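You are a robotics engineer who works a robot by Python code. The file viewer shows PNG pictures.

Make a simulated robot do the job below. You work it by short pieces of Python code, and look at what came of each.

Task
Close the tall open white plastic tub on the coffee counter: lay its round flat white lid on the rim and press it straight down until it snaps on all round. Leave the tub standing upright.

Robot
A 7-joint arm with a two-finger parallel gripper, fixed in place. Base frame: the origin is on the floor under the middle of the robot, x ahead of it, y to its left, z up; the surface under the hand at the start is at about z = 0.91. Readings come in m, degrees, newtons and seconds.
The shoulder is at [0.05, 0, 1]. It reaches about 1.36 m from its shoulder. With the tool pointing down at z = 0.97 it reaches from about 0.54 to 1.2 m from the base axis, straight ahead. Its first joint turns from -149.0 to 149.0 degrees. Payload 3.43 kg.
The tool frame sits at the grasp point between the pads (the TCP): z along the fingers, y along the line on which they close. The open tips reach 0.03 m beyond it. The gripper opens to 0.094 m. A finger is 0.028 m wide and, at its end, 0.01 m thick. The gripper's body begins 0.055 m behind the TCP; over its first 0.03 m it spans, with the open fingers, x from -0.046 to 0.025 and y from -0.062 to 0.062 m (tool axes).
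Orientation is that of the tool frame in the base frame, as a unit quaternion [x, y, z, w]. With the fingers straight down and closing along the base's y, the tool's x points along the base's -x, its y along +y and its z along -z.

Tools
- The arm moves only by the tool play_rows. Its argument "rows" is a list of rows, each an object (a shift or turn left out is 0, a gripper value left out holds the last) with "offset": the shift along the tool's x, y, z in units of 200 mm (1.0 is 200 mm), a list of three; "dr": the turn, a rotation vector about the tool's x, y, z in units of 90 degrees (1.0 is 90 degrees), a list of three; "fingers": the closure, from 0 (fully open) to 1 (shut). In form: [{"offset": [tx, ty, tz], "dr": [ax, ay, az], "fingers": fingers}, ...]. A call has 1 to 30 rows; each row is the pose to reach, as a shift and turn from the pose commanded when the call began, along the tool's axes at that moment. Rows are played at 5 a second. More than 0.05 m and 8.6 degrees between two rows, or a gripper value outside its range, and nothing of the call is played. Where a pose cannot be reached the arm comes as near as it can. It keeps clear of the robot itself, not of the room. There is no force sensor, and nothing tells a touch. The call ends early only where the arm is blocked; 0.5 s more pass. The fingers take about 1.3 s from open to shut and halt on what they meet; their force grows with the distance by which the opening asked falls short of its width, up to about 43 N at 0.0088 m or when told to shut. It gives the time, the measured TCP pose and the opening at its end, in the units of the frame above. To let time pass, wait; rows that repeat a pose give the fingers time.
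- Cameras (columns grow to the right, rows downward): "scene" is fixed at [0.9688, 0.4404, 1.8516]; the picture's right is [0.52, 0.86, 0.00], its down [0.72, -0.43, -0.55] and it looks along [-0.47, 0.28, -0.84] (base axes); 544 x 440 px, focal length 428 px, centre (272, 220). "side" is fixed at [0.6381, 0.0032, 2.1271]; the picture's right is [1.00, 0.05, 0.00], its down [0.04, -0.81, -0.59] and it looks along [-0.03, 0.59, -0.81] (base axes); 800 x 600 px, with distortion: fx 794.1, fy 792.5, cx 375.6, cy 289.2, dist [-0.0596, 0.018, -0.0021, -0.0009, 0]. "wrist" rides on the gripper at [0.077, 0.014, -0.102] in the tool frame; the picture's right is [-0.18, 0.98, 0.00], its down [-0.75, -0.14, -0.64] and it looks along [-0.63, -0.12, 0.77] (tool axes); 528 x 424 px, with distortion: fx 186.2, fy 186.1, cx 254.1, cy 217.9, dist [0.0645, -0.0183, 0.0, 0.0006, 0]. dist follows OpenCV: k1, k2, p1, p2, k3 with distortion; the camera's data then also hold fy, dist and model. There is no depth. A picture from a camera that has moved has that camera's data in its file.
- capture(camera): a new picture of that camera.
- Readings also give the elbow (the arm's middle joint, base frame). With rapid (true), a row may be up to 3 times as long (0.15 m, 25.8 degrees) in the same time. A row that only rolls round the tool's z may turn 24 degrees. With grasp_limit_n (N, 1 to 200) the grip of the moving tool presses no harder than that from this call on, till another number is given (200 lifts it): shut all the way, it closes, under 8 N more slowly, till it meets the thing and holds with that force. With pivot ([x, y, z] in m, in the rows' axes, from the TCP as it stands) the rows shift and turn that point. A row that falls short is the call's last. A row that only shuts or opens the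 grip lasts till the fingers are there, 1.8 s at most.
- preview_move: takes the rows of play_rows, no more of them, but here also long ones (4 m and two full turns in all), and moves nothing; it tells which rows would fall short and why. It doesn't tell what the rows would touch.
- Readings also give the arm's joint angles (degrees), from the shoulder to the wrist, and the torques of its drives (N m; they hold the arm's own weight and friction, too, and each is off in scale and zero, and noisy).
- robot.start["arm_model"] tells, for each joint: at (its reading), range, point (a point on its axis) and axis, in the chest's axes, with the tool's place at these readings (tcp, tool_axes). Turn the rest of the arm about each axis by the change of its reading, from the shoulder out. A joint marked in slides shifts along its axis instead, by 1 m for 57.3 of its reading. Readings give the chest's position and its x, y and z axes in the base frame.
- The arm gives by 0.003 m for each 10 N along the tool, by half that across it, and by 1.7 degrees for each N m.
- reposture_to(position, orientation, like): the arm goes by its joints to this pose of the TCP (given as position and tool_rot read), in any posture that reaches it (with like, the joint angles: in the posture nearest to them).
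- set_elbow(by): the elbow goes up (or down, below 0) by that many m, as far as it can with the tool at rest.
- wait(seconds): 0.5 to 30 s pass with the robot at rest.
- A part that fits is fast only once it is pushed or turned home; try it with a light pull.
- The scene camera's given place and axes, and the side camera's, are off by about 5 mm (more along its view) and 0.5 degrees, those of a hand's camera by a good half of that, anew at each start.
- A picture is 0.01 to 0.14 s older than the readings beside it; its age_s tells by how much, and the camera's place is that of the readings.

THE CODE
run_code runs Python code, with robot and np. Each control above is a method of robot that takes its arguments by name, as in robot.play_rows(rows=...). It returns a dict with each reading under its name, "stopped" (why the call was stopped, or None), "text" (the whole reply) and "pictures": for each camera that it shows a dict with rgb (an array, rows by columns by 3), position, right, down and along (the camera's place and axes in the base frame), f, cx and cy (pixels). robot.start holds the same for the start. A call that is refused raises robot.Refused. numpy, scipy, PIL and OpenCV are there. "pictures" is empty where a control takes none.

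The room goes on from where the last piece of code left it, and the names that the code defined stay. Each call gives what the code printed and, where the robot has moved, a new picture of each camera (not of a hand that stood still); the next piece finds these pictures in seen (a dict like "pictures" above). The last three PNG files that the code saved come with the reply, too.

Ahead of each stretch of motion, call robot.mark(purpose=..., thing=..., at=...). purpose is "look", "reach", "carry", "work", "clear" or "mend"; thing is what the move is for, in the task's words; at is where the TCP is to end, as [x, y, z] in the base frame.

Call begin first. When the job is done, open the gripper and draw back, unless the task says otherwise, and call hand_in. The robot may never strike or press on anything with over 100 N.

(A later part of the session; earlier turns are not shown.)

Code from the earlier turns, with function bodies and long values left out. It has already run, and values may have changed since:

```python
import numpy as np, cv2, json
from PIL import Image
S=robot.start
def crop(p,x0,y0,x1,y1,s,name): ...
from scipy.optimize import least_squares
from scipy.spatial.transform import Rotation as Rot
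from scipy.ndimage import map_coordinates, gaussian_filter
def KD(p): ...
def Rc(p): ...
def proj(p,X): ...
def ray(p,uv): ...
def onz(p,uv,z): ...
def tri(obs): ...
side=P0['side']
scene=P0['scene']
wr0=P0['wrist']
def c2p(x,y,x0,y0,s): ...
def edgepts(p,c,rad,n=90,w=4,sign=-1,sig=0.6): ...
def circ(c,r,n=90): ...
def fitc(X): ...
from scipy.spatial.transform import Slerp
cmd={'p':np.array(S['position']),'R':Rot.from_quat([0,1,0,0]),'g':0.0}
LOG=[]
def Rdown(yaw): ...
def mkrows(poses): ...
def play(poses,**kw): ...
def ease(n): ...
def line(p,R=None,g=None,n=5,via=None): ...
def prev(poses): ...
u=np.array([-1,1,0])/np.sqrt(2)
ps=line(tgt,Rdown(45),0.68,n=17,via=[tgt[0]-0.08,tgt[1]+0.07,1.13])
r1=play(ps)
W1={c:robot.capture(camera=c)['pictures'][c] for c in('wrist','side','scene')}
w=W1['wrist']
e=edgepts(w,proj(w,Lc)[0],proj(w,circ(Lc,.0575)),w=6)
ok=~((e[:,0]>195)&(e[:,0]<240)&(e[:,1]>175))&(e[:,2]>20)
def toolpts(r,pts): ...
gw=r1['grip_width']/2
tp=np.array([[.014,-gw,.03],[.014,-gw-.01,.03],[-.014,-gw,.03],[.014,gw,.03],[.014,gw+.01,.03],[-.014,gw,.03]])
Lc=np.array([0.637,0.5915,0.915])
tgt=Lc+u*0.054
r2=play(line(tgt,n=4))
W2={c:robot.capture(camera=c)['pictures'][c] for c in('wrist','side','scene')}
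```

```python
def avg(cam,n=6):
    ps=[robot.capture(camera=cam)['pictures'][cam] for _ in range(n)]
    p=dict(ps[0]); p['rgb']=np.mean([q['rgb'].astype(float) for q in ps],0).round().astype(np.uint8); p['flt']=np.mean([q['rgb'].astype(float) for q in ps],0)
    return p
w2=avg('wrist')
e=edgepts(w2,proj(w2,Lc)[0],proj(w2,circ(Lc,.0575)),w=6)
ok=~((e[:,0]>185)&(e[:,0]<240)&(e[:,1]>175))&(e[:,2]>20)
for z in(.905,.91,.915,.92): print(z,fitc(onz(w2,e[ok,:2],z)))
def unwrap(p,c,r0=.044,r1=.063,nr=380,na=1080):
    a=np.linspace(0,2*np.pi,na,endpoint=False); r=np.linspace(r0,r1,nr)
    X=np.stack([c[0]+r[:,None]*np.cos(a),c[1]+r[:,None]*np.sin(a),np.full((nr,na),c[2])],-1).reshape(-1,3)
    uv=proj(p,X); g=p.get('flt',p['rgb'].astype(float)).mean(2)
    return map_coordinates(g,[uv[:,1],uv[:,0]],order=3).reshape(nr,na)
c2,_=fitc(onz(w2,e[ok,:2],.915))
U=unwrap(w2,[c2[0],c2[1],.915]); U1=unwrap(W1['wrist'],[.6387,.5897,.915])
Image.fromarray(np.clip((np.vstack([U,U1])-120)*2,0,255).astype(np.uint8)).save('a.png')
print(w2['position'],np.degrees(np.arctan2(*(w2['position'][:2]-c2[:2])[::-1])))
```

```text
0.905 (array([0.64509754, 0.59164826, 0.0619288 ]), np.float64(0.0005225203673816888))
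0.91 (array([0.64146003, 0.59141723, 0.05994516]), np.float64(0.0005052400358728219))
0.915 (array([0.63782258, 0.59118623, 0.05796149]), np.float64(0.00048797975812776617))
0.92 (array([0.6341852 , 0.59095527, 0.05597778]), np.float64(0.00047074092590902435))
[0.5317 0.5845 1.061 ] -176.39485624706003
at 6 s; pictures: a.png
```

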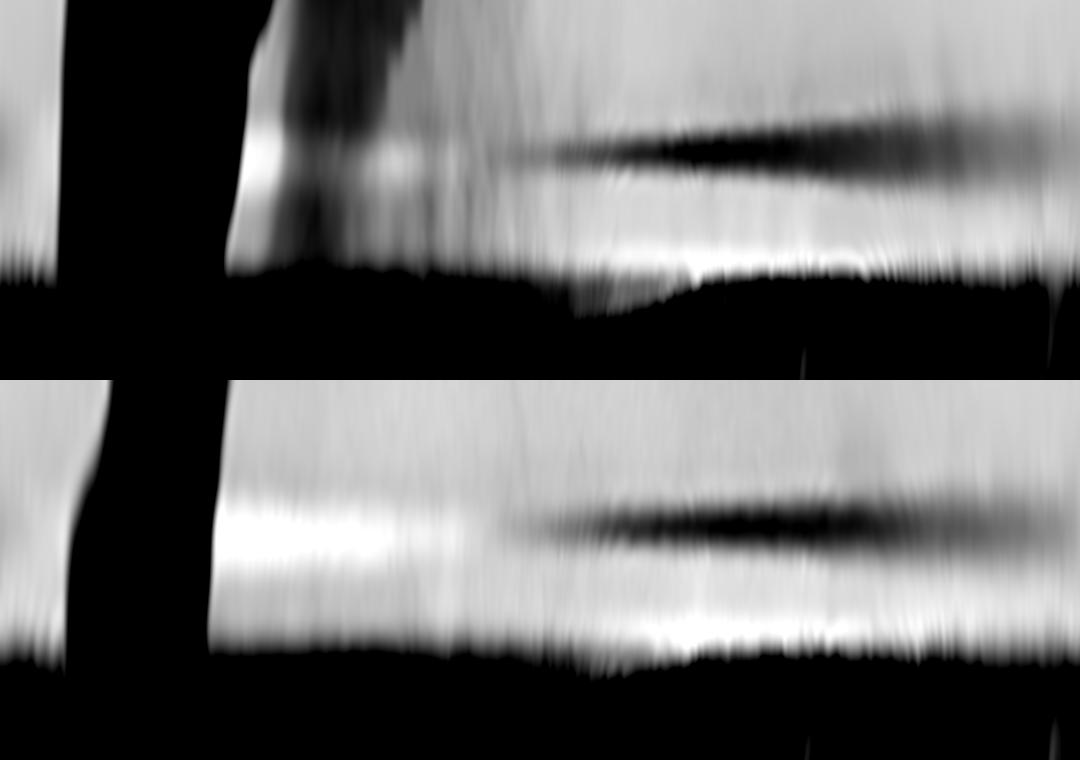

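```python
def toolcam(p,r):
    Rt=Rot.from_quat(r['tool_rot'])
    return Rt.inv().apply(p['position']-np.array(r['position'])), Rt.inv().apply(Rc(p))
for p,r in((wr0,S),(W1['wrist'],r1),(w2,r2)):
    a,b=toolcam(p,r); print(a.round(4),b.round(4).tolist())
n=np.array([1,1,0])/np.sqrt(2)
def ortho(p,c,z,half=(.15,.12),res=.0005,color=False):
    a=np.arange(-half[0],half[0],res); b=np.arange(half[1],-half[1],-res)
    X=np.array([c[0],c[1],z])+(-u)*a[None,:,None]+n*b[:,None,None]
    uv=proj(p,X.reshape(-1,3)).reshape(len(b),len(a),2).astype(np.float32)
    im=cv2.remap(p['rgb'],uv[...,0],uv[...,1],cv2.INTER_CUBIC)
    return im if color else im.astype(np.float32).mean(2)
O=[ortho(p,Lc,.91,color=True) for p in(W1['wrist'],w2,side,scene)]
Image.fromarray(np.vstack([np.hstack(O[:2]),np.hstack(O[2:])])).save('a.png')
crop(wr0,170,145,350,215,6,'b.png')
```

```text
[ 0.0786  0.0138 -0.1042] [[-0.1847, 0.9828, 0.0034], [-0.7536, -0.1394, -0.6424], [-0.6309, -0.1212, 0.7664]]
[ 0.0781  0.0132 -0.1028] [[-0.1863, 0.9825, -0.0026], [-0.7527, -0.1444, -0.6423], [-0.6315, -0.1177, 0.7664]]
[ 0.0777  0.0149 -0.1012] [[-0.1826, 0.9832, -0.0009], [-0.7538, -0.1406, -0.6419], [-0.6313, -0.1165, 0.7668]]
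at 6 s; pictures: a.png, b.png
```

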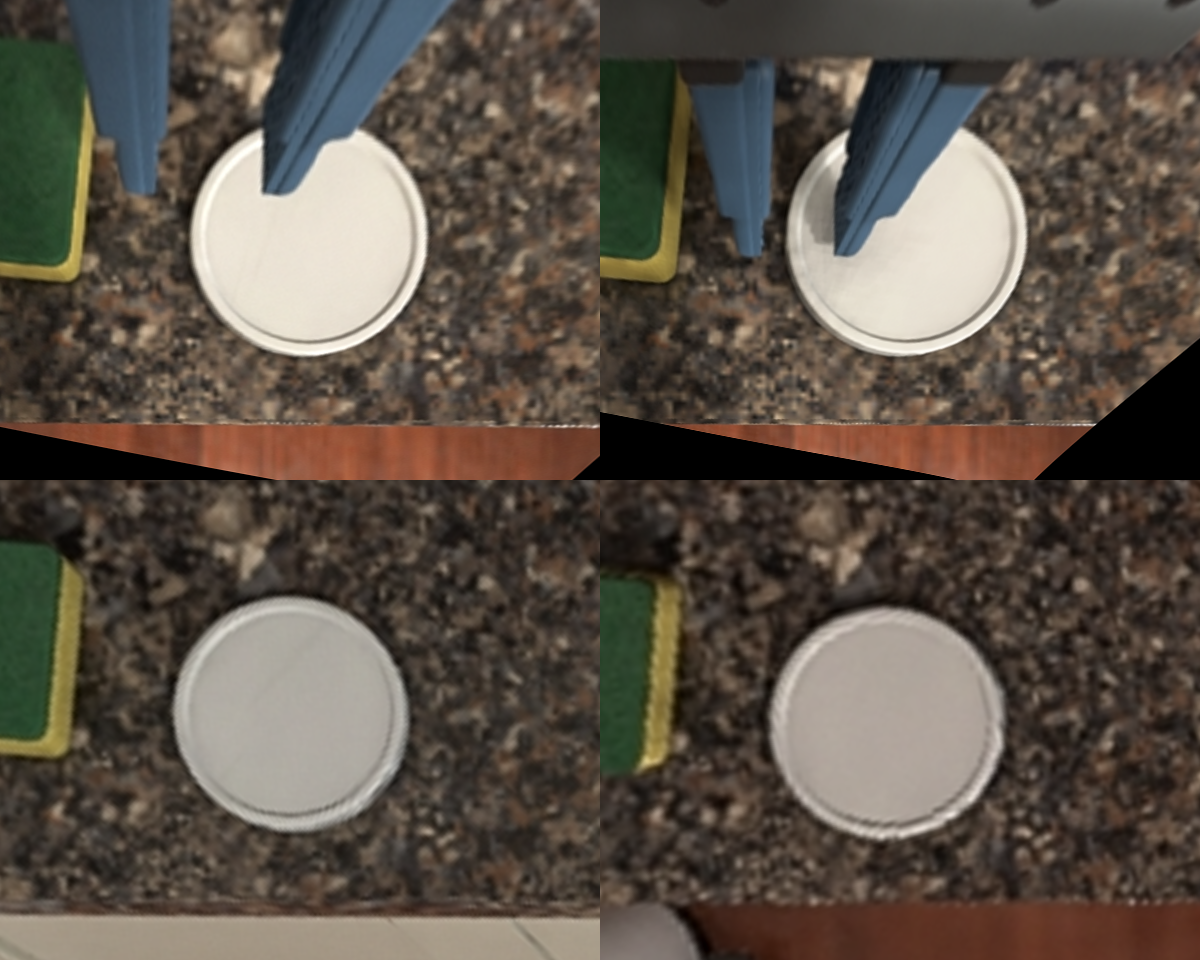

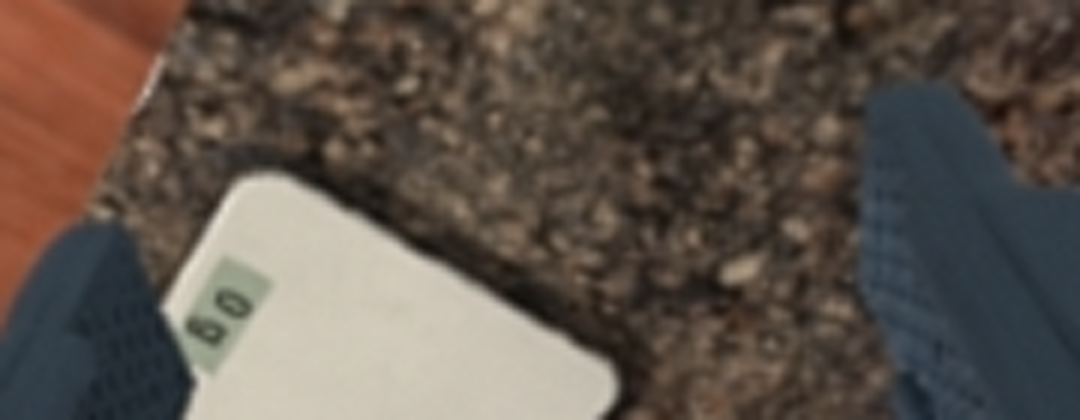

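```python
CAMT=np.array([0.0775,0.014,-0.102]); 
CAMR=Rot.from_matrix(np.array([toolcam(p,r)[1] for p,r in((wr0,S),(W1['wrist'],r1),(w2,r2))])).mean().as_matrix()
def withpose(p,pos,R):
    q=dict(p); q['position']=np.array(pos); q['right'],q['down'],q['along']=R; return q
def wcam(p,tp,tR,dm=np.zeros(6)):
    Rm=Rot.from_rotvec(dm[3:]).apply(CAMR)
    return withpose(p,tp+tR.apply(CAMT+dm[:3]),tR.apply(Rm))
def fcam(p,d): return withpose(p,p['position']+d[:3],Rot.from_rotvec(d[3:]).apply(Rc(p)))
def hp(im,s=12):
    im=im-cv2.GaussianBlur(im,(0,0),s); return cv2.GaussianBlur(im,(0,0),1.5)
def match(pa,pb,c,half,z=.91,ps=30,sr=20,step=40,thr=.7,res=.001):
    A=hp(ortho(pa,c,z,half,res),8);B=hp(ortho(pb,c,z,half,res),8); out=[]
    W=lambda x,y:np.array([c[0],c[1],z])+(-u)*(-half[0]+x*res)+n*(half[1]-y*res)
    for y in range(ps+sr,A.shape[0]-ps-sr,step):
        for x in range(ps+sr,A.shape[1]-ps-sr,step):
            T_=A[y-ps:y+ps+1,x-ps:x+ps+1]
            if T_.std()<2: continue
            cs=np.array([W(x+i*ps,y+j*ps) for i in(-1,1) for j in(-1,1)])
            if not all(valid(p,cs) for p in(pa,pb)): continue
            m=cv2.matchTemplate(B[y-ps-sr:y+ps+sr+1,x-ps-sr:x+ps+sr+1],T_,cv2.TM_CCOEFF_NORMED)
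            j,i=np.unravel_index(m.argmax(),m.shape)
            if m[j,i]<thr or not(0<i<2*sr and 0<j<2*sr): continue
            dx=.5*(m[j,i-1]-m[j,i+1])/(m[j,i-1]-2*m[j,i]+m[j,i+1]); dy=.5*(m[j-1,i]-m[j+1,i])/(m[j-1,i]-2*m[j,i]+m[j+1,i])
            out.append([*proj(pa,W(x,y))[0],*proj(pb,W(x+i-sr+dx,y+j-sr+dy))[0]])
    return np.array(out).reshape(-1,4)
# mask of bare counter in the side start picture
msk=np.zeros((600,800),np.uint8)
cv2.fillPoly(msk,[np.array([(118,203),(290,108),(360,110),(640,305),(645,335),(465,497),(545,595),(485,595),(350,452)])],1)
for poly in([(228,290),(305,238),(358,285),(278,345)],[(315,360),(360,330),(388,360),(340,396)],[(285,60),(370,60),(370,175),(285,175)],[(355,130),(452,130),(452,225),(400,258),(355,225)],[(482,150),(550,150),(550,285),(482,285)],[(498,292),(584,292),(584,350),(555,398),(498,398)],[(120,100),(170,100),(170,215),(120,215)]):
    cv2.fillPoly(msk,[np.array(poly)],0)
cv2.circle(msk,(393,429),38,0,-1)
def valid(p,cs):
    if ((cs-p['position'])@Rc(p)[2]).min()<.05: return False
    q=proj(p,cs); h,w_=p['rgb'].shape[:2]
    if q.min()<2 or q[:,0].max()>w_-2 or q[:,1].max()>h-2: return False
    s=proj(side,np.vstack([cs,cs.mean(0)])).round().astype(int)
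    if s.min()<0 or s[:,0].max()>799 or s[:,1].max()>599 or not msk[s[:,1],s[:,0]].all(): return False
    if w_==528 and ((q[:,1]>232)|((q[:,1]>160)&(q[:,0]>175)&(q[:,0]<345))).any(): return False
    return True
views={'side':side,'scene':scene,'w0':wr0,'w1':W1['wrist'],'w2':w2}
tool={'w0':(np.array([.2192,.9636,1.2262]),Rot.from_quat([0,1,0,0])),'w1':(LOG[0][0]['p'],LOG[0][0]['R']),'w2':(LOG[1][0]['p'],LOG[1][0]['R'])}
M={}
M['side','scene']=match(side,scene,np.array([.6,.9]),(.7,.35),ps=24,step=36,thr=.65)
M['side','w0']=match(side,wr0,np.array([.25,1.05]),(.3,.25),ps=22,step=24,thr=.6)
for k in('w1','w2'): M['side',k]=match(side,views[k],Lc+n*.03,(.3,.18),ps=15,sr=12,step=16,thr=.65)
M['w1','w2']=match(views['w1'],w2,Lc+n*.03,(.3,.18),ps=16,sr=12,step=24,thr=.75,res=.0005)
print({k:len(v) for k,v in M.items()})
```

```text
{('side', 'scene'): 125, ('side', 'w0'): 69, ('side', 'w1'): 107, ('side', 'w2'): 53, ('w1', 'w2'): 152}
at 6 s; pictures: none, as the robot has not moved
```

```python
# fingertip inner corners (camera side) in wrist pictures: (opening, sign, x, pixel)
FT=[(.094,-1,.014,c2p(122,220,170,145,6)),(.094,1,.014,c2p(868,90,170,145,6)),(.094,-1,-.014,c2p(196,380,170,145,6)),(.094,1,-.014,c2p(860,285,170,145,6)),
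    (.0305,-1,.014,c2p(272,205,195,150,8)),(.0305,1,.014,c2p(613,143,195,150,8))]
def unpack(x):
    cams={'side':fcam(side,x[0:6]),'scene':fcam(scene,x[6:12])}
    for i,k in enumerate(tool):
        d=x[21+6*i:27+6*i]
        cams[k]=wcam(views[k],tool[k][0]+d[:3],Rot.from_rotvec(d[3:])*tool[k][1],x[12:18])
    return cams
def resid(x,parts=False):
    cams=unpack(x); z=.91+x[18]; R=[]
    for (a,b),m in M.items():
        if len(m)==0: continue
        Xa=onz(cams[a],m[:,:2],z); Xb=onz(cams[b],m[:,2:],z)
        R.append(((Xa-Xb)[:,:2]/(.0008 if a=='side' else .0005)).ravel())
    c=wcam(w2,np.zeros(3),Rot.identity(),x[12:18])
    R.append(np.concatenate([(proj(c,[xx+np.sign(xx)*x[20],s*(g/2+x[19]),.03])[0]-uv)/.4 for g,s,xx,uv in FT]))
    sg=np.r_[[.004]*3,[.006]*3,[.004]*3,[.006]*3,[.002]*3,[.004]*3,.004,.002,.0007,np.tile([.0006]*3+[.002]*3,len(tool))]
    R.append(x/sg)
    return R if parts else np.concatenate(R)
sol=least_squares(resid,np.zeros(21+6*len(tool)),loss='soft_l1',x_scale=.001)
x=sol.x; sd=np.sqrt(np.diag(np.linalg.inv(sol.jac.T@sol.jac)))
np.set_printoptions(suppress=True,linewidth=150)
print((x*1e3).round(1)); print((sd*1e3).round(1)); print([np.sqrt(np.mean(r**2)).round(2) for r in resid(x,True)], resid(x,True)[-2].round(1))
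cams=unpack(x); ZC=.91+x[18]; print('counter',ZC)
for k in('side','scene','w1','w2'):
    p=cams[k]; e=edgepts(p,proj(p,Lc)[0],proj(p,circ(Lc,.0575)),w=5)
    ok=(e[:,2]>20)
    if k[0]=='w': ok&=~((e[:,0]>185)&(e[:,0]<240)&(e[:,1]>175))
    for dz in(.003,.005,.007): print(k,dz,fitc(onz(p,e[ok,:2],ZC+dz)))
O=[ortho(cams[k],Lc,ZC,color=True) for k in('w1','w2','side','scene')]
Image.fromarray(np.vstack([np.hstack(O[:2]),np.hstack(O[2:])])).save('a.png')
```

```text
[ 2.2  2.4 -2.6 -1.8 -1.6  4.5  4.  -1.3  2.7 -1.8  0.4 -3.   0.1  1.6 -1.3  2.9 -3.7 -5.   0.5  1.5 -0.2  0.2  0.1  0.1  0.3 -0.8  0.6 -0.1  0.4
  0.6  0.2  0.  -0.1 -0.2 -0.6 -1.1 -1.3 -0.7  0.2]
[2.3 1.8 2.7 1.4 1.4 1.7 1.6 1.8 2.2 1.6 1.4 1.7 0.6 0.3 1.  1.5 1.9 2.  1.1 0.3 0.2 0.6 0.6 0.5 1.8 2.  1.4 0.4 0.6 0.7 1.4 1.5 1.2 0.4 0.6 0.7 1.5
 1.5 1.2]
[np.float64(0.13), np.float64(0.11), np.float64(0.16), np.float64(0.19), np.float64(0.19), np.float64(0.63), np.float64(0.62)] [-0.2 -0.4 -0.2  1.1  0.3  1.   0.6 -0.8 -0.2 -1.  -0.3  0.4]
counter 0.9105393265229065
side 0.003 (array([0.63735139, 0.59397262, 0.05806362]), np.float64(0.000797294124773674))
side 0.005 (array([0.63735627, 0.59300074, 0.05796771]), np.float64(0.0007959670416755598))
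side 0.007 (array([0.63736115, 0.59202885, 0.05787181]), np.float64(0.0007946400231385009))
scene 0.003 (array([0.63553733, 0.59303731, 0.05784206]), np.float64(0.0005601323516823903))
scene 0.005 (array([0.63625456, 0.59270983, 0.05771913]), np.float64(0.0005589261858209494))
scene 0.007 (array([0.63697179, 0.59238234, 0.0575962 ]), np.float64(0.0005577200668328182))
w1 0.003 (array([0.64015064, 0.59268472, 0.05860059]), np.float64(0.00034595914149495346))
w1 0.005 (array([0.63911041, 0.5926463 , 0.05804355]), np.float64(0.00034260561932063596))
w1 0.007 (array([0.63807018, 0.59260787, 0.05748651]), np.float64(0.0003392529537555746))
w2 0.003 (array([0.64131123, 0.59294576, 0.05921801]), np.float64(0.0005752060556593335))
w2 0.005 (array([0.63984791, 0.5928428 , 0.05842198]), np.float64(0.0005672290464606677))
w2 0.007 (array([0.63838459, 0.59273984, 0.05762595]), np.float64(0.0005592554654719127))
at 6 s; pictures: a.png
```

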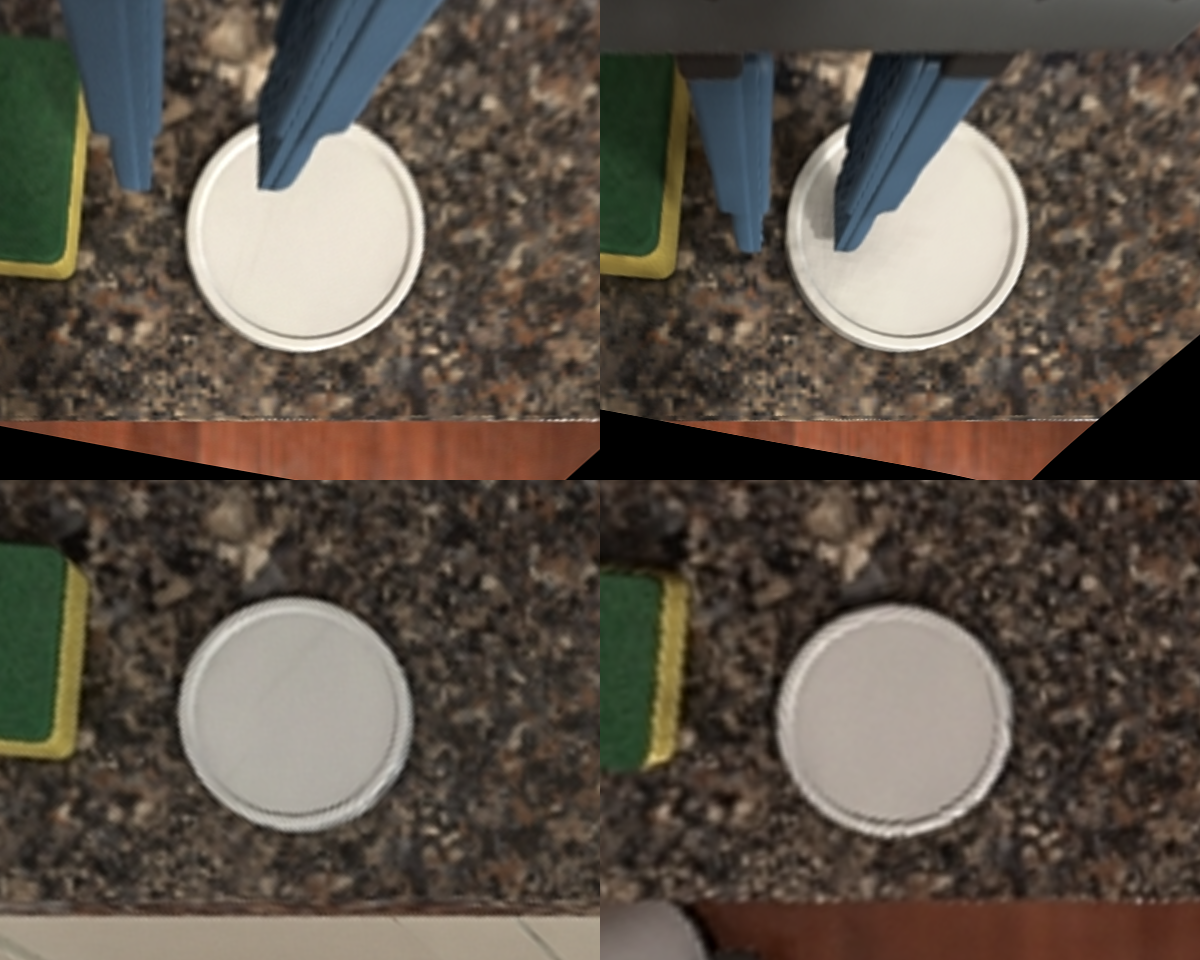

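```python
Lc=np.array([0.6373,0.5925,ZC]); NE=0.7782
def P(base,dn=0,du=0,z=None):
    q=np.array(base,float)+n*dn+u*du
    if z is not None: q[2]=z
    return q
R45=Rdown(45); g=0.68
ps=[(P(Lc,.008,.049,.961),R45,g),(P(Lc,.028,.034,.962),R45,g),(P(Lc,.052,.016,.962),R45,g),(P(Lc,.072,.004,.960),R45,g),(P(Lc,.080,0,.954),R45,g),(P(Lc,.080,0,.947),R45,g),(P(Lc,.079,0,.9437),R45,g)]
robot.mark(purpose='reach',thing='round flat white lid',at=ps[-1][0].tolist())
r3=play(ps)
w3=avg('wrist',3)
crop(w3,140,30,360,250,4,'a.png')
```

```text
stopped None t 7.4 pos [0.6911, 0.6477, 0.946] err mm [-2.1 -0.7  2.3] rot err [-0.17 -0.19 -0.08] w 0.0305
 q [-45.3, 99.0, 11.9, 12.4, -0.2, -98.9, 0.3] tau [1.74, 25.95, 5.84, 1.19, 0.08, 0.18, 0.07]
at 7 s; pictures: scene, wrist, side, a.png
```

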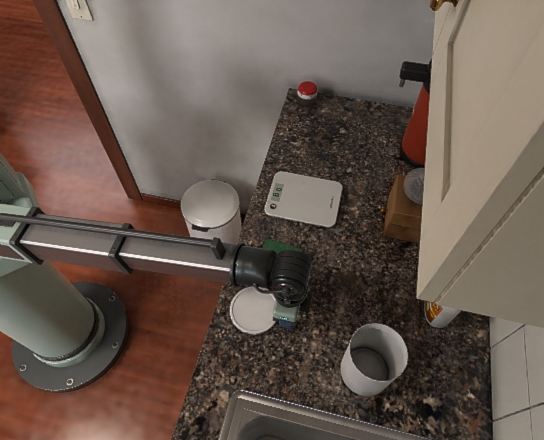

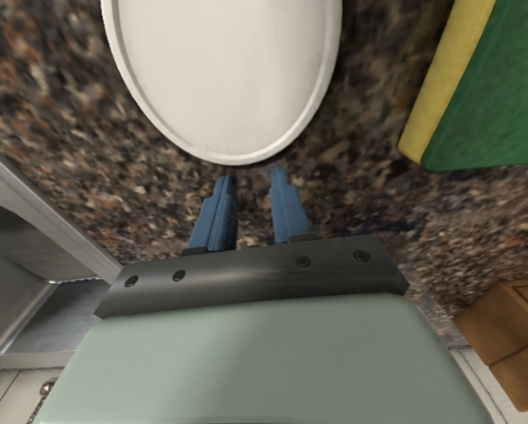

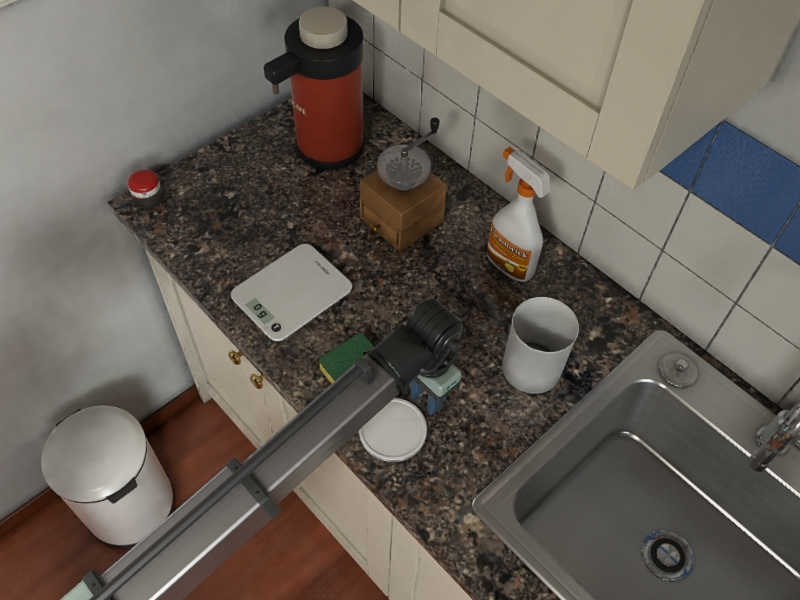

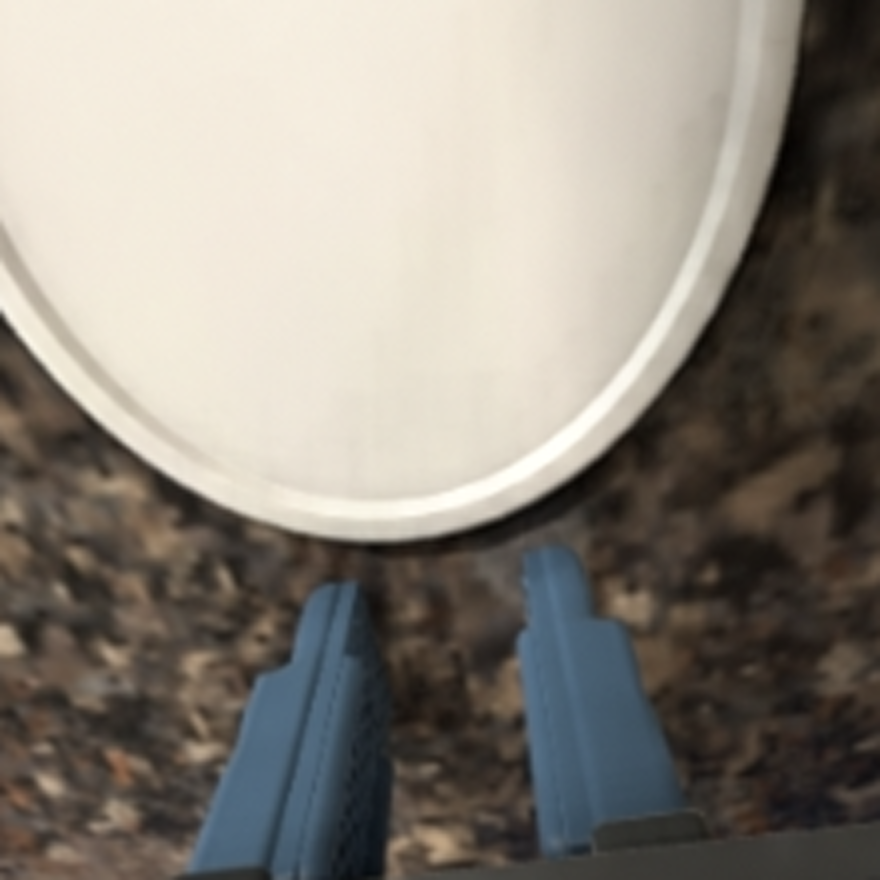

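```python
DM=x[12:18].copy(); sideC=cams['side']; sceneC=cams['scene']
def locate(p,tp,tR,refs,c,half,verbose=True,**kw):
    c0=wcam(p,tp,tR,DM); X=[];U_=[]
    for ref in refs:
        m=match(ref,c0,c,half,z=ZC,**kw)
        if len(m): X.append(onz(ref,m[:,:2],ZC));U_.append(m[:,2:])
    X=np.vstack(X);U_=np.vstack(U_)
    f=lambda d:np.r_[((proj(wcam(p,tp+d[:3],Rot.from_rotvec(d[3:])*tR,DM),X)-U_)/.3).ravel(),d[:3]/.003,d[3:]/.005]
    s=least_squares(f,np.zeros(6),loss='soft_l1',x_scale=.001); d=s.x
    if verbose: print(len(X),'dp mm',(d[:3]*1e3).round(1),'dr deg',np.degrees(d[3:]).round(2),'rms',np.sqrt(np.mean(s.fun**2)).round(2),(np.sqrt(np.diag(np.linalg.inv(s.jac.T@s.jac)))*1e3).round(1))
    return tp+d[:3],Rot.from_rotvec(d[3:])*tR
tp3,tR3=locate(w3,cmd['p'],cmd['R'],[sideC,cams['w1']],Lc+n*.05,(.25,.15),ps=13,sr=10,step=10,thr=.65)
print(tp3, w3['position']-cmd['R'].apply(CAMT)-cmd['p'])
```

```text
176 dp mm [0.  0.1 1. ] dr deg [-0.08 -0.03 -0.01] rms 0.53 [0.  0.1 0.  0.6 0.8 0.2]
[0.69318413 0.64845951 0.94474877] [-0.00126117 -0.00066016  0.0009    ]
at 7 s; pictures: none, as the robot has not moved
```

```python
tgt=P(Lc,.003,0,.9427)
ps=line(tgt,n=9)
ps=[(np.r_[p[:2],.9427],R,g) for p,R,g in ps]
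robot.mark(purpose='work',thing='round flat white lid',at=tgt.tolist())
r4=play(ps)
w4=avg('wrist',3); sc4=avg('scene',3); sd4=avg('side',3)
tp4,tR4=locate(w4,cmd['p'],cmd['R'],[sideC,cams['w1']],Lc,(.25,.15),ps=13,sr=10,step=10,thr=.65)
```

```text
stopped None t 9.6 pos [0.6377, 0.5939, 0.9423] err mm [-1.7 -0.7 -0.4] rot err [-0.17 -0.19 -0.08] w 0.0305
 q [-45.3, 99.7, 9.7, 10.2, -0.2, -99.6, 0.4] tau [1.65, 23.97, 7.66, 2.27, 0.13, 0.05, 0.07]
166 dp mm [ 0.  -0.4 -0.1] dr deg [-0.04 -0.09 -0.  ] rms 0.98 [0.1 0.1 0.1 1.1 0.9 0.2]
at 10 s; pictures: scene, wrist, side
```

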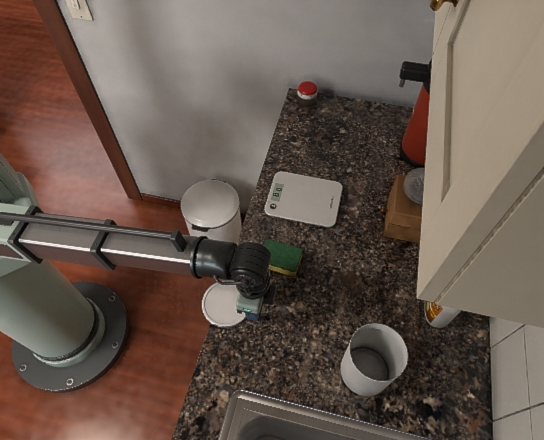

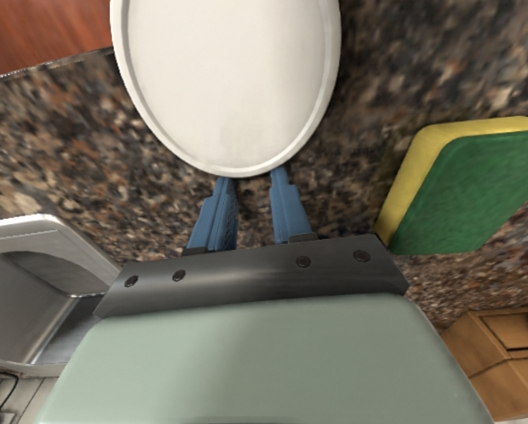

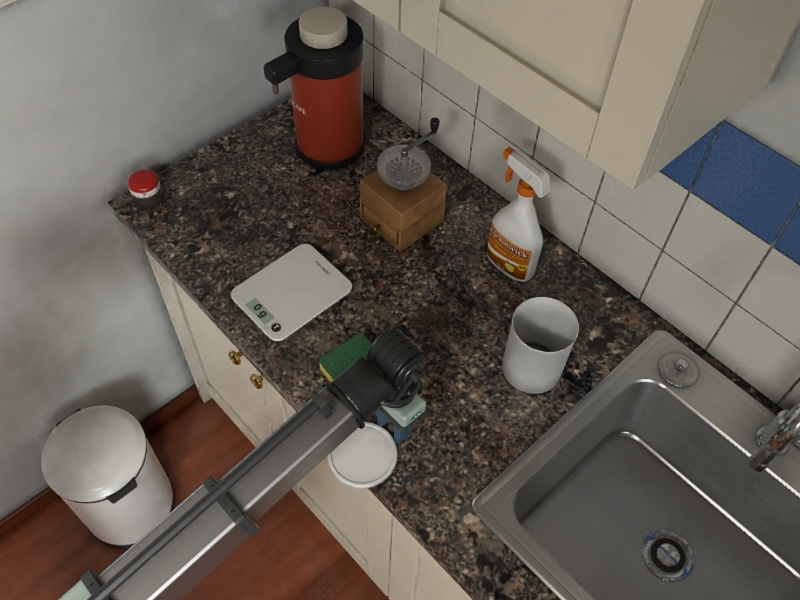

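```python
def asC(p,C): return withpose(p,C['position'],Rc(C))
L2=P(Lc,-.0658,0,ZC+.007)
for nm,p in(('w',wcam(w4,tp4,tR4,DM)),('side',asC(sd4,sideC)),('scene',asC(sc4,sceneC))):
    q=proj(p,circ(L2,.0573)); a=np.linspace(0,360,90,endpoint=False)
    keep={'w':(q[:,1]>6),'side':(a>215)|(a<10),'scene':(a>170)&(a<330)}[nm]
    e=edgepts(p,proj(p,L2)[0],q[keep],w=3); e=e[e[:,2]>15]
    X=onz(p,e[:,:2],ZC+(.007 if nm=='w' else .004)); c,s=fitc(X); print(nm,len(e),c,s,'inset',c[:2]@n[:2]-NE)
print(L2)
AM=S['arm_model']; CH=np.array([0,0,1.0])
def fk(q):
    T_=np.eye(4); 
    for i in range(7):
        d=q[i]-AM['at'][i]; ax=np.array(AM['axis'][i]); ax=ax/np.linalg.norm(ax); A=np.eye(4)
        if AM['slides'][i]: A[:3,3]=ax*d/57.3
        else:
            R=Rot.from_rotvec(ax*np.radians(d)).as_matrix(); pt=np.array(AM['point'][i]); A[:3,:3]=R; A[:3,3]=pt-R@pt
        T_=T_@A
    return T_[:3,:3]@np.array(AM['tcp'])+T_[:3,3]+CH, Rot.from_matrix(T_[:3,:3]@np.array(AM['tool_axes']).T)
def ik(p,R,q0):
    def f(v):
        q=[v[0],v[1],v[2],v[2]+.5,*v[3:]]; pp,RR=fk(q); return np.r_[(pp-p)*1e3,np.degrees((RR*R.inv()).as_rotvec())*5]
    v=least_squares(f,[q0[0],q0[1],q0[2],*q0[4:]]).x
    return np.array([v[0],v[1],v[2],v[2]+.5,*v[3:]])
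print(fk(r4['joint angles'])[0])
def Rlev(head,pitch=0,up=1):
    a=np.array([np.cos(np.radians(head)),np.sin(np.radians(head)),0]); Z=np.array([0,0,1.])
    z=a*np.cos(np.radians(pitch))-Z*np.sin(np.radians(pitch)); y=up*(Z*np.cos(np.radians(pitch))+a*np.sin(np.radians(pitch)))
    return Rot.from_matrix(np.c_[np.cross(y,z),y,z])
def hv(head): return np.array([np.cos(np.radians(head)),np.sin(np.radians(head)),0])
for head in(15,20,70,75):
  for up in(1,-1):
    R=Rlev(head,0,up); p=L2-hv(head)*(.0573-.009+.03+.02); p[2]=.915
    print(head,up,np.degrees((R*cmd['R'].inv()).magnitude()).round(),ik(p,R,[-40,85,2,2,60 if head<45 else -60,-40,0]).round(1))
    p=np.array([.876,.726,1.062])-hv(head)*(.0573-.009+.03)
    print('   at tub',ik(p,Rlev(head,9,up),[-40,95,12,12,60 if head<45 else -60,-40,0]).round(1))
```

```text
w 59 [0.58989788 0.54464386 0.05756999] 0.0001274347954378912 inset 0.024042152810777484
side 39 [0.59043398 0.54247782 0.05596658] 0.00037463289358294414 inset 0.022889616960290793
scene 40 [0.58850292 0.54489025 0.05795784] 0.001237374718892749 inset 0.023229995240685697
[0.59077237 0.54597237 0.91753933]
[0.63838437 0.59349746 0.94281879]
15 1 139.0 [-61.7  80.9   0.9   1.4  81.6  47.3  12.3]
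   at tub [-49.5  96.2  10.2  10.7 113.5  37.6 -22.7]
15 -1 104.0 [-61.7  80.9   0.9   1.4 -98.5 -47.3  12.4]
   at tub [-49.5  96.2  10.2  10.7 -66.5 -37.6 -22.6]
20 1 135.0 [-59.6  80.6   0.4   0.9  78.9  40.5  14.5]
   at tub [-48.1  96.3   9.9  10.4 118.4  31.9 -27.7]
20 -1 107.0 [ -59.6   80.6    0.4    0.9 -101.2  -40.5   14.5]
   at tub [-48.1  96.3   9.9  10.4 -61.7 -31.9 -27.6]
70 1 107.0 [-31.2  80.6   0.3   0.8 101.5 -39.8 -14.8]
   at tub [-32.5  96.1  10.4  10.9  68.3 -40.3  20.8]
70 -1 135.0 [-31.2  80.6   0.3   0.8 -78.5  39.8 -14.8]
   at tub [ -32.5   96.1   10.4   10.9 -111.7   40.3   20.7]
75 1 104.0 [-29.1  80.9   0.8   1.3  98.7 -46.6 -12.6]
   at tub [-31.3  96.   10.9  11.4  71.3 -46.   17.5]
75 -1 139.0 [-29.1  80.9   0.8   1.3 -81.3  46.6 -12.6]
   at tub [ -31.3   96.    10.9   11.4 -108.7   46.    17.5]
at 10 s; pictures: none, as the robot has not moved
```

```python
L2=np.array([.5897,.5445,ZC+.004]); HEAD=14; RG=Rlev(HEAD,0,-1); a=hv(HEAD); RL=.0574
def box(x0,x1,y0,y1,z0,z1,k=5): return np.array(np.meshgrid(np.linspace(x0,x1,k),np.linspace(y0,y1,k),np.linspace(z0,z1,k))).reshape(3,-1).T
def handpts(w):
    return np.vstack([box(-.014,.014,w/2,w/2+.012,.01,.03),box(-.014,.014,-w/2-.012,-w/2,.01,.03),box(-.014,.014,w/2,w/2+.02,-.055,.01),box(-.014,.014,-w/2-.02,-w/2,-.055,.01),
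      box(-.05,.03,-.065,.065,-.14,-.055),box(.03,.105,-.015,.045,-.135,-.08),box(-.055,.055,-.055,.055,-.26,-.14)])
def clear(p,R,w=.0305):
    X=p+R.apply(handpts(w))
    dc=np.hypot(np.maximum(NE-X@n,0),np.maximum(X[:,2]-ZC,0)).min()
    dl=np.hypot(np.maximum(np.linalg.norm(X[:,:2]-L2[:2],axis=1)-RL,0),np.maximum(np.abs(X[:,2]-L2[2])-.004,0)).min()
    return round(dc*1e3),round(dl*1e3)
pre=L2-a*(RL+.014+.03)
qa=ik(cmd['p'],cmd['R'],r4['joint angles']); qb=ik(pre,RG,[-60,80,1,1,-98,-47,12]); print(qa.round(1),qb.round(1))
# tip path as a Bezier curve, orientation from the joints' blend
tip0=cmd['p']+cmd['R'].apply([0,0,.03]); tip1=pre+RG.apply([0,0,.03])
B=[tip0,tip0+n*.012+[0,0,.085],tip1-a*.022+[0,0,.125],tip1]
def bez(B,s):
    B=[np.array(b,float) for b in B]
    while len(B)>1: B=[(1-s)*p+s*q for p,q in zip(B,B[1:])]
    return B[0]
N=19; ps=[]; q=qa
for s in ease(N):
    R=Slerp([0,1],Rot.concatenate([cmd['R'],RG]))(np.clip((s-.03)/.97,0,1))
    p=bez(B,s)-R.apply([0,0,.03]); ps.append((p,R,.68)); q=ik(p,R,q); print(p.round(3),q.round(1),clear(p,R))
prev(ps)
```

```text
[-45.3  99.7   9.8  10.3  -0.  -99.7   0.2] [-62.3  80.9   0.9   1.4 -98.  -49.   12.1]
[0.64  0.595 0.95 ] [ -45.3  100.2    9.8   10.3   -0.  -100.2    0.2] (10, 2)
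[0.637 0.596 0.959] [-46.2 100.8   9.6  10.1  -3.2 -99.   -1.2] (17, 10)
[0.633 0.595 0.969] [-47.3 101.5   9.4   9.9  -7.  -97.6  -2.8] (25, 17)
[0.626 0.594 0.979] [-48.5 102.2   9.    9.5 -11.2 -95.8  -4.5] (33, 25)
[0.617 0.591 0.989] [-50.  102.8   8.6   9.1 -15.7 -93.7  -6.3] (41, 33)
[0.606 0.587 0.998] [-51.6 103.3   8.    8.5 -20.6 -91.3  -7.9] (48, 40)
[0.592 0.581 1.005] [-53.2 103.6   7.3   7.8 -25.6 -88.5  -9.4] (54, 46)
[0.577 0.575 1.011] [-55.  103.6   6.6   7.1 -30.9 -85.4 -10.7] (58, 50)
[0.562 0.567 1.013] [-56.8 103.2   5.8   6.3 -36.3 -81.9 -11.6] (60, 52)
[0.546 0.56  1.013] [-58.5 102.5   4.9   5.4 -41.8 -78.2 -12.1] (60, 52)
[0.532 0.552 1.01 ] [-60.  101.2   4.1   4.6 -47.4 -74.3 -12.1] (59, 50)
[0.518 0.544 1.004] [-61.4  99.5   3.3   3.8 -53.2 -70.1 -11.4] (57, 45)
[0.507 0.537 0.995] [-62.4  97.4   2.6   3.1 -59.2 -65.9  -9.9] (52, 39)
[0.499 0.532 0.983] [-63.2  94.8   2.    2.5 -65.5 -61.9  -7.6] (45, 32)
[0.493 0.527 0.97 ] [-63.5  91.9   1.5   2.  -72.1 -58.1  -4.4] (39, 25)
[0.49  0.524 0.956] [-63.5  88.9   1.2   1.7 -79.  -54.8  -0.5] (35, 20)
[0.489 0.522 0.941] [-63.3  85.9   1.    1.5 -85.9 -52.2   3.8] (32, 18)
[0.49  0.52  0.927] [-62.8  83.2   0.9   1.4 -92.4 -50.2   8.2] (31, 16)
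[0.491 0.52  0.915] [-62.3  80.9   0.9   1.4 -98.  -49.   12.1] (30, 18)
max step 0.01743744656721542 7.052046876802217
every row is in reach
at 10 s; pictures: scene, wrist, side
```

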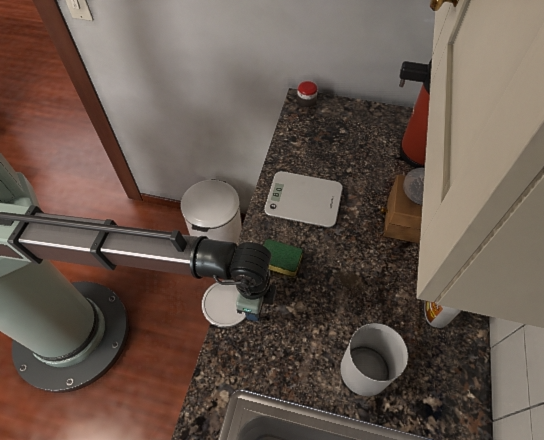

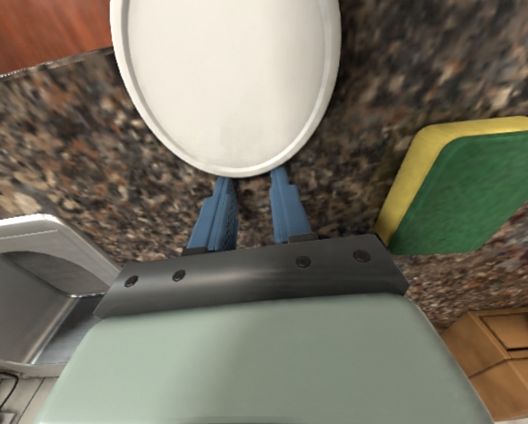

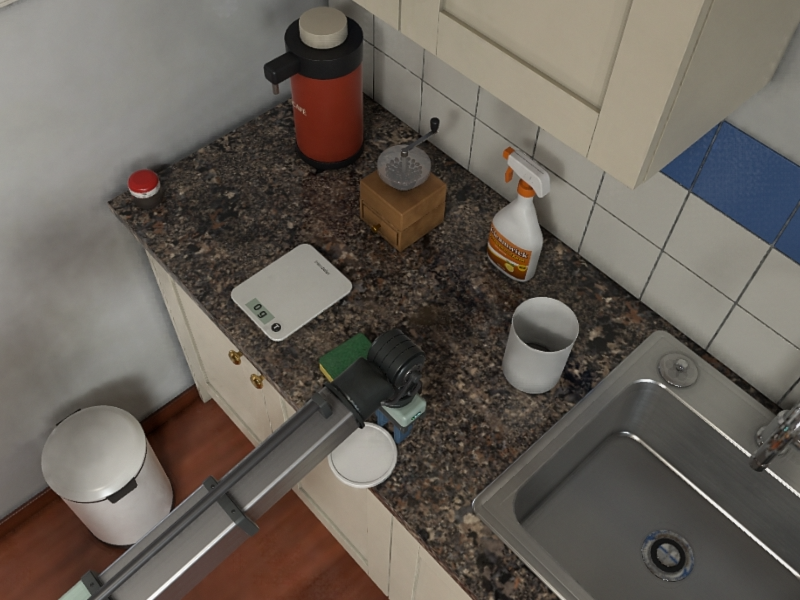

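```python
robot.mark(purpose='reach',thing='round flat white lid',at=pre.tolist())
r5=play(ps)
w5=avg('wrist',3); sc5=avg('scene',3); sd5=avg('side',3)
crop(w5,170,70,350,260,5,'a.png')
crop(sd5,240,400,420,520,6,'b.png')
```

```text
stopped None t 13.9 pos [0.4916, 0.5204, 0.9148] err mm [0.3 0.4 0.3] rot err [-0.04 -0.18  0.07] w 0.0305
 q [-62.3, 80.8, 0.9, 1.3, -98.3, -48.9, 12.3] tau [1.1, 15.46, -5.62, -6.69, -0.63, -0.15, 0.04]
at 14 s; pictures: scene, wrist, side, a.png, b.png
```

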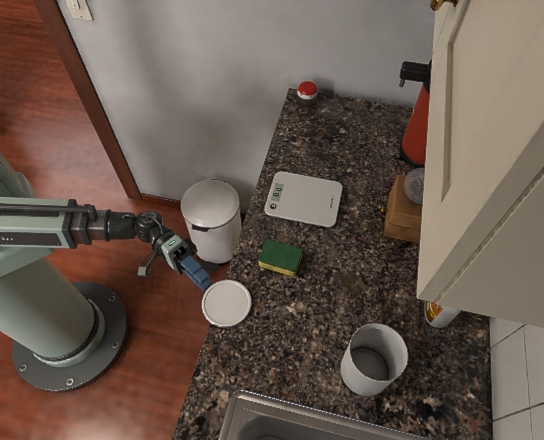

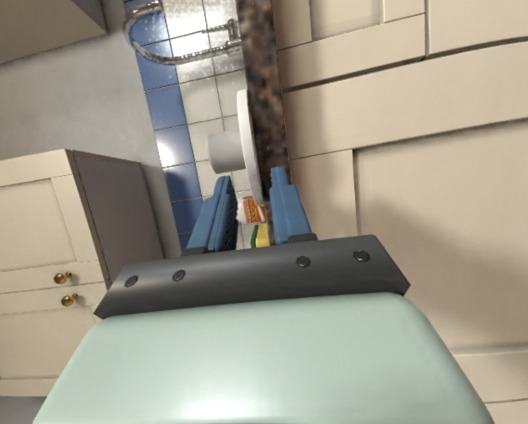

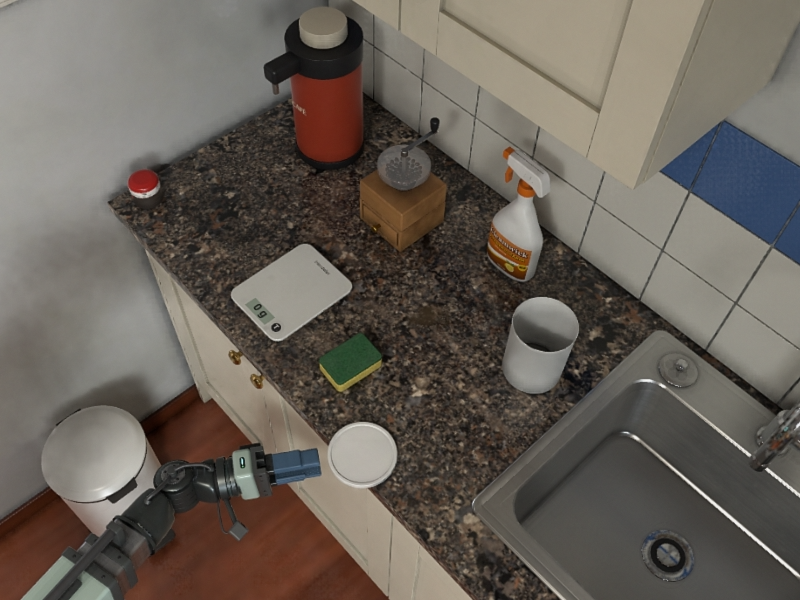

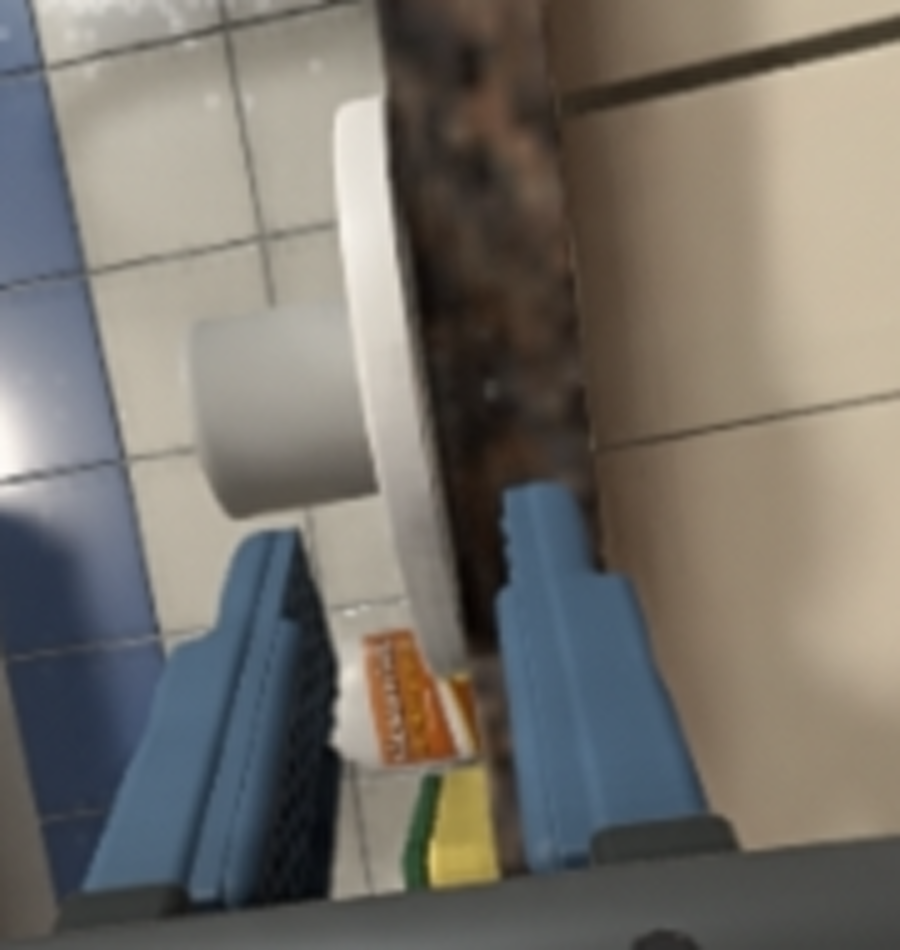

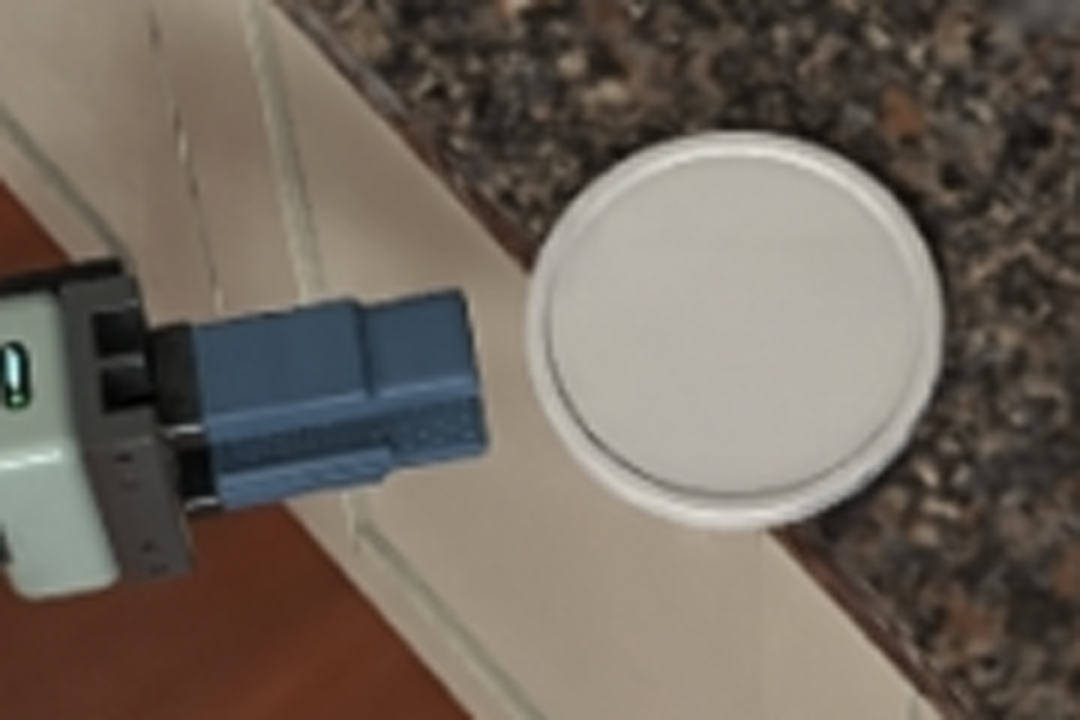

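```python
def overlay(p,curves,x0,y0,x1,y1,s,name,rad=1):
    im=cv2.resize(p['rgb'][y0:y1,x0:x1],None,fx=s,fy=s,interpolation=cv2.INTER_CUBIC).copy()
    cols=[(255,0,0),(0,255,0),(0,128,255),(255,255,0),(255,0,255),(0,255,255)]
    for i,X in enumerate(curves):
        for q in (proj(p,X)-[x0,y0]+.5)*s-.5: cv2.circle(im,(int(round(q[0])),int(round(q[1]))),rad,cols[i%6],-1)
    Image.fromarray(im).save(name)
def tips(p,R,w): return p+R.apply(np.array([[xx,s*(w/2+.0015+t),.03] for xx in(-.014,.014) for s in(-1,1) for t in(0,.008)]))
c5=wcam(w5,cmd['p'],cmd['R'],DM)
T=np.array([.876,.7265,1.053])
cur=[circ([*L2[:2],ZC],RL),circ([*L2[:2],ZC+.009],RL),tips(cmd['p'],cmd['R'],.0305),circ(T,.054,40)]
overlay(c5,cur,190,75,310,215,7,'a.png',2)
overlay(asC(sd5,sideC),cur,280,410,410,500,8,'b.png',2)
overlay(asC(sc5,sceneC),cur,170,255,260,335,10,'c.png',2)
```

```text
at 14 s; pictures: a.png, b.png, c.png
```

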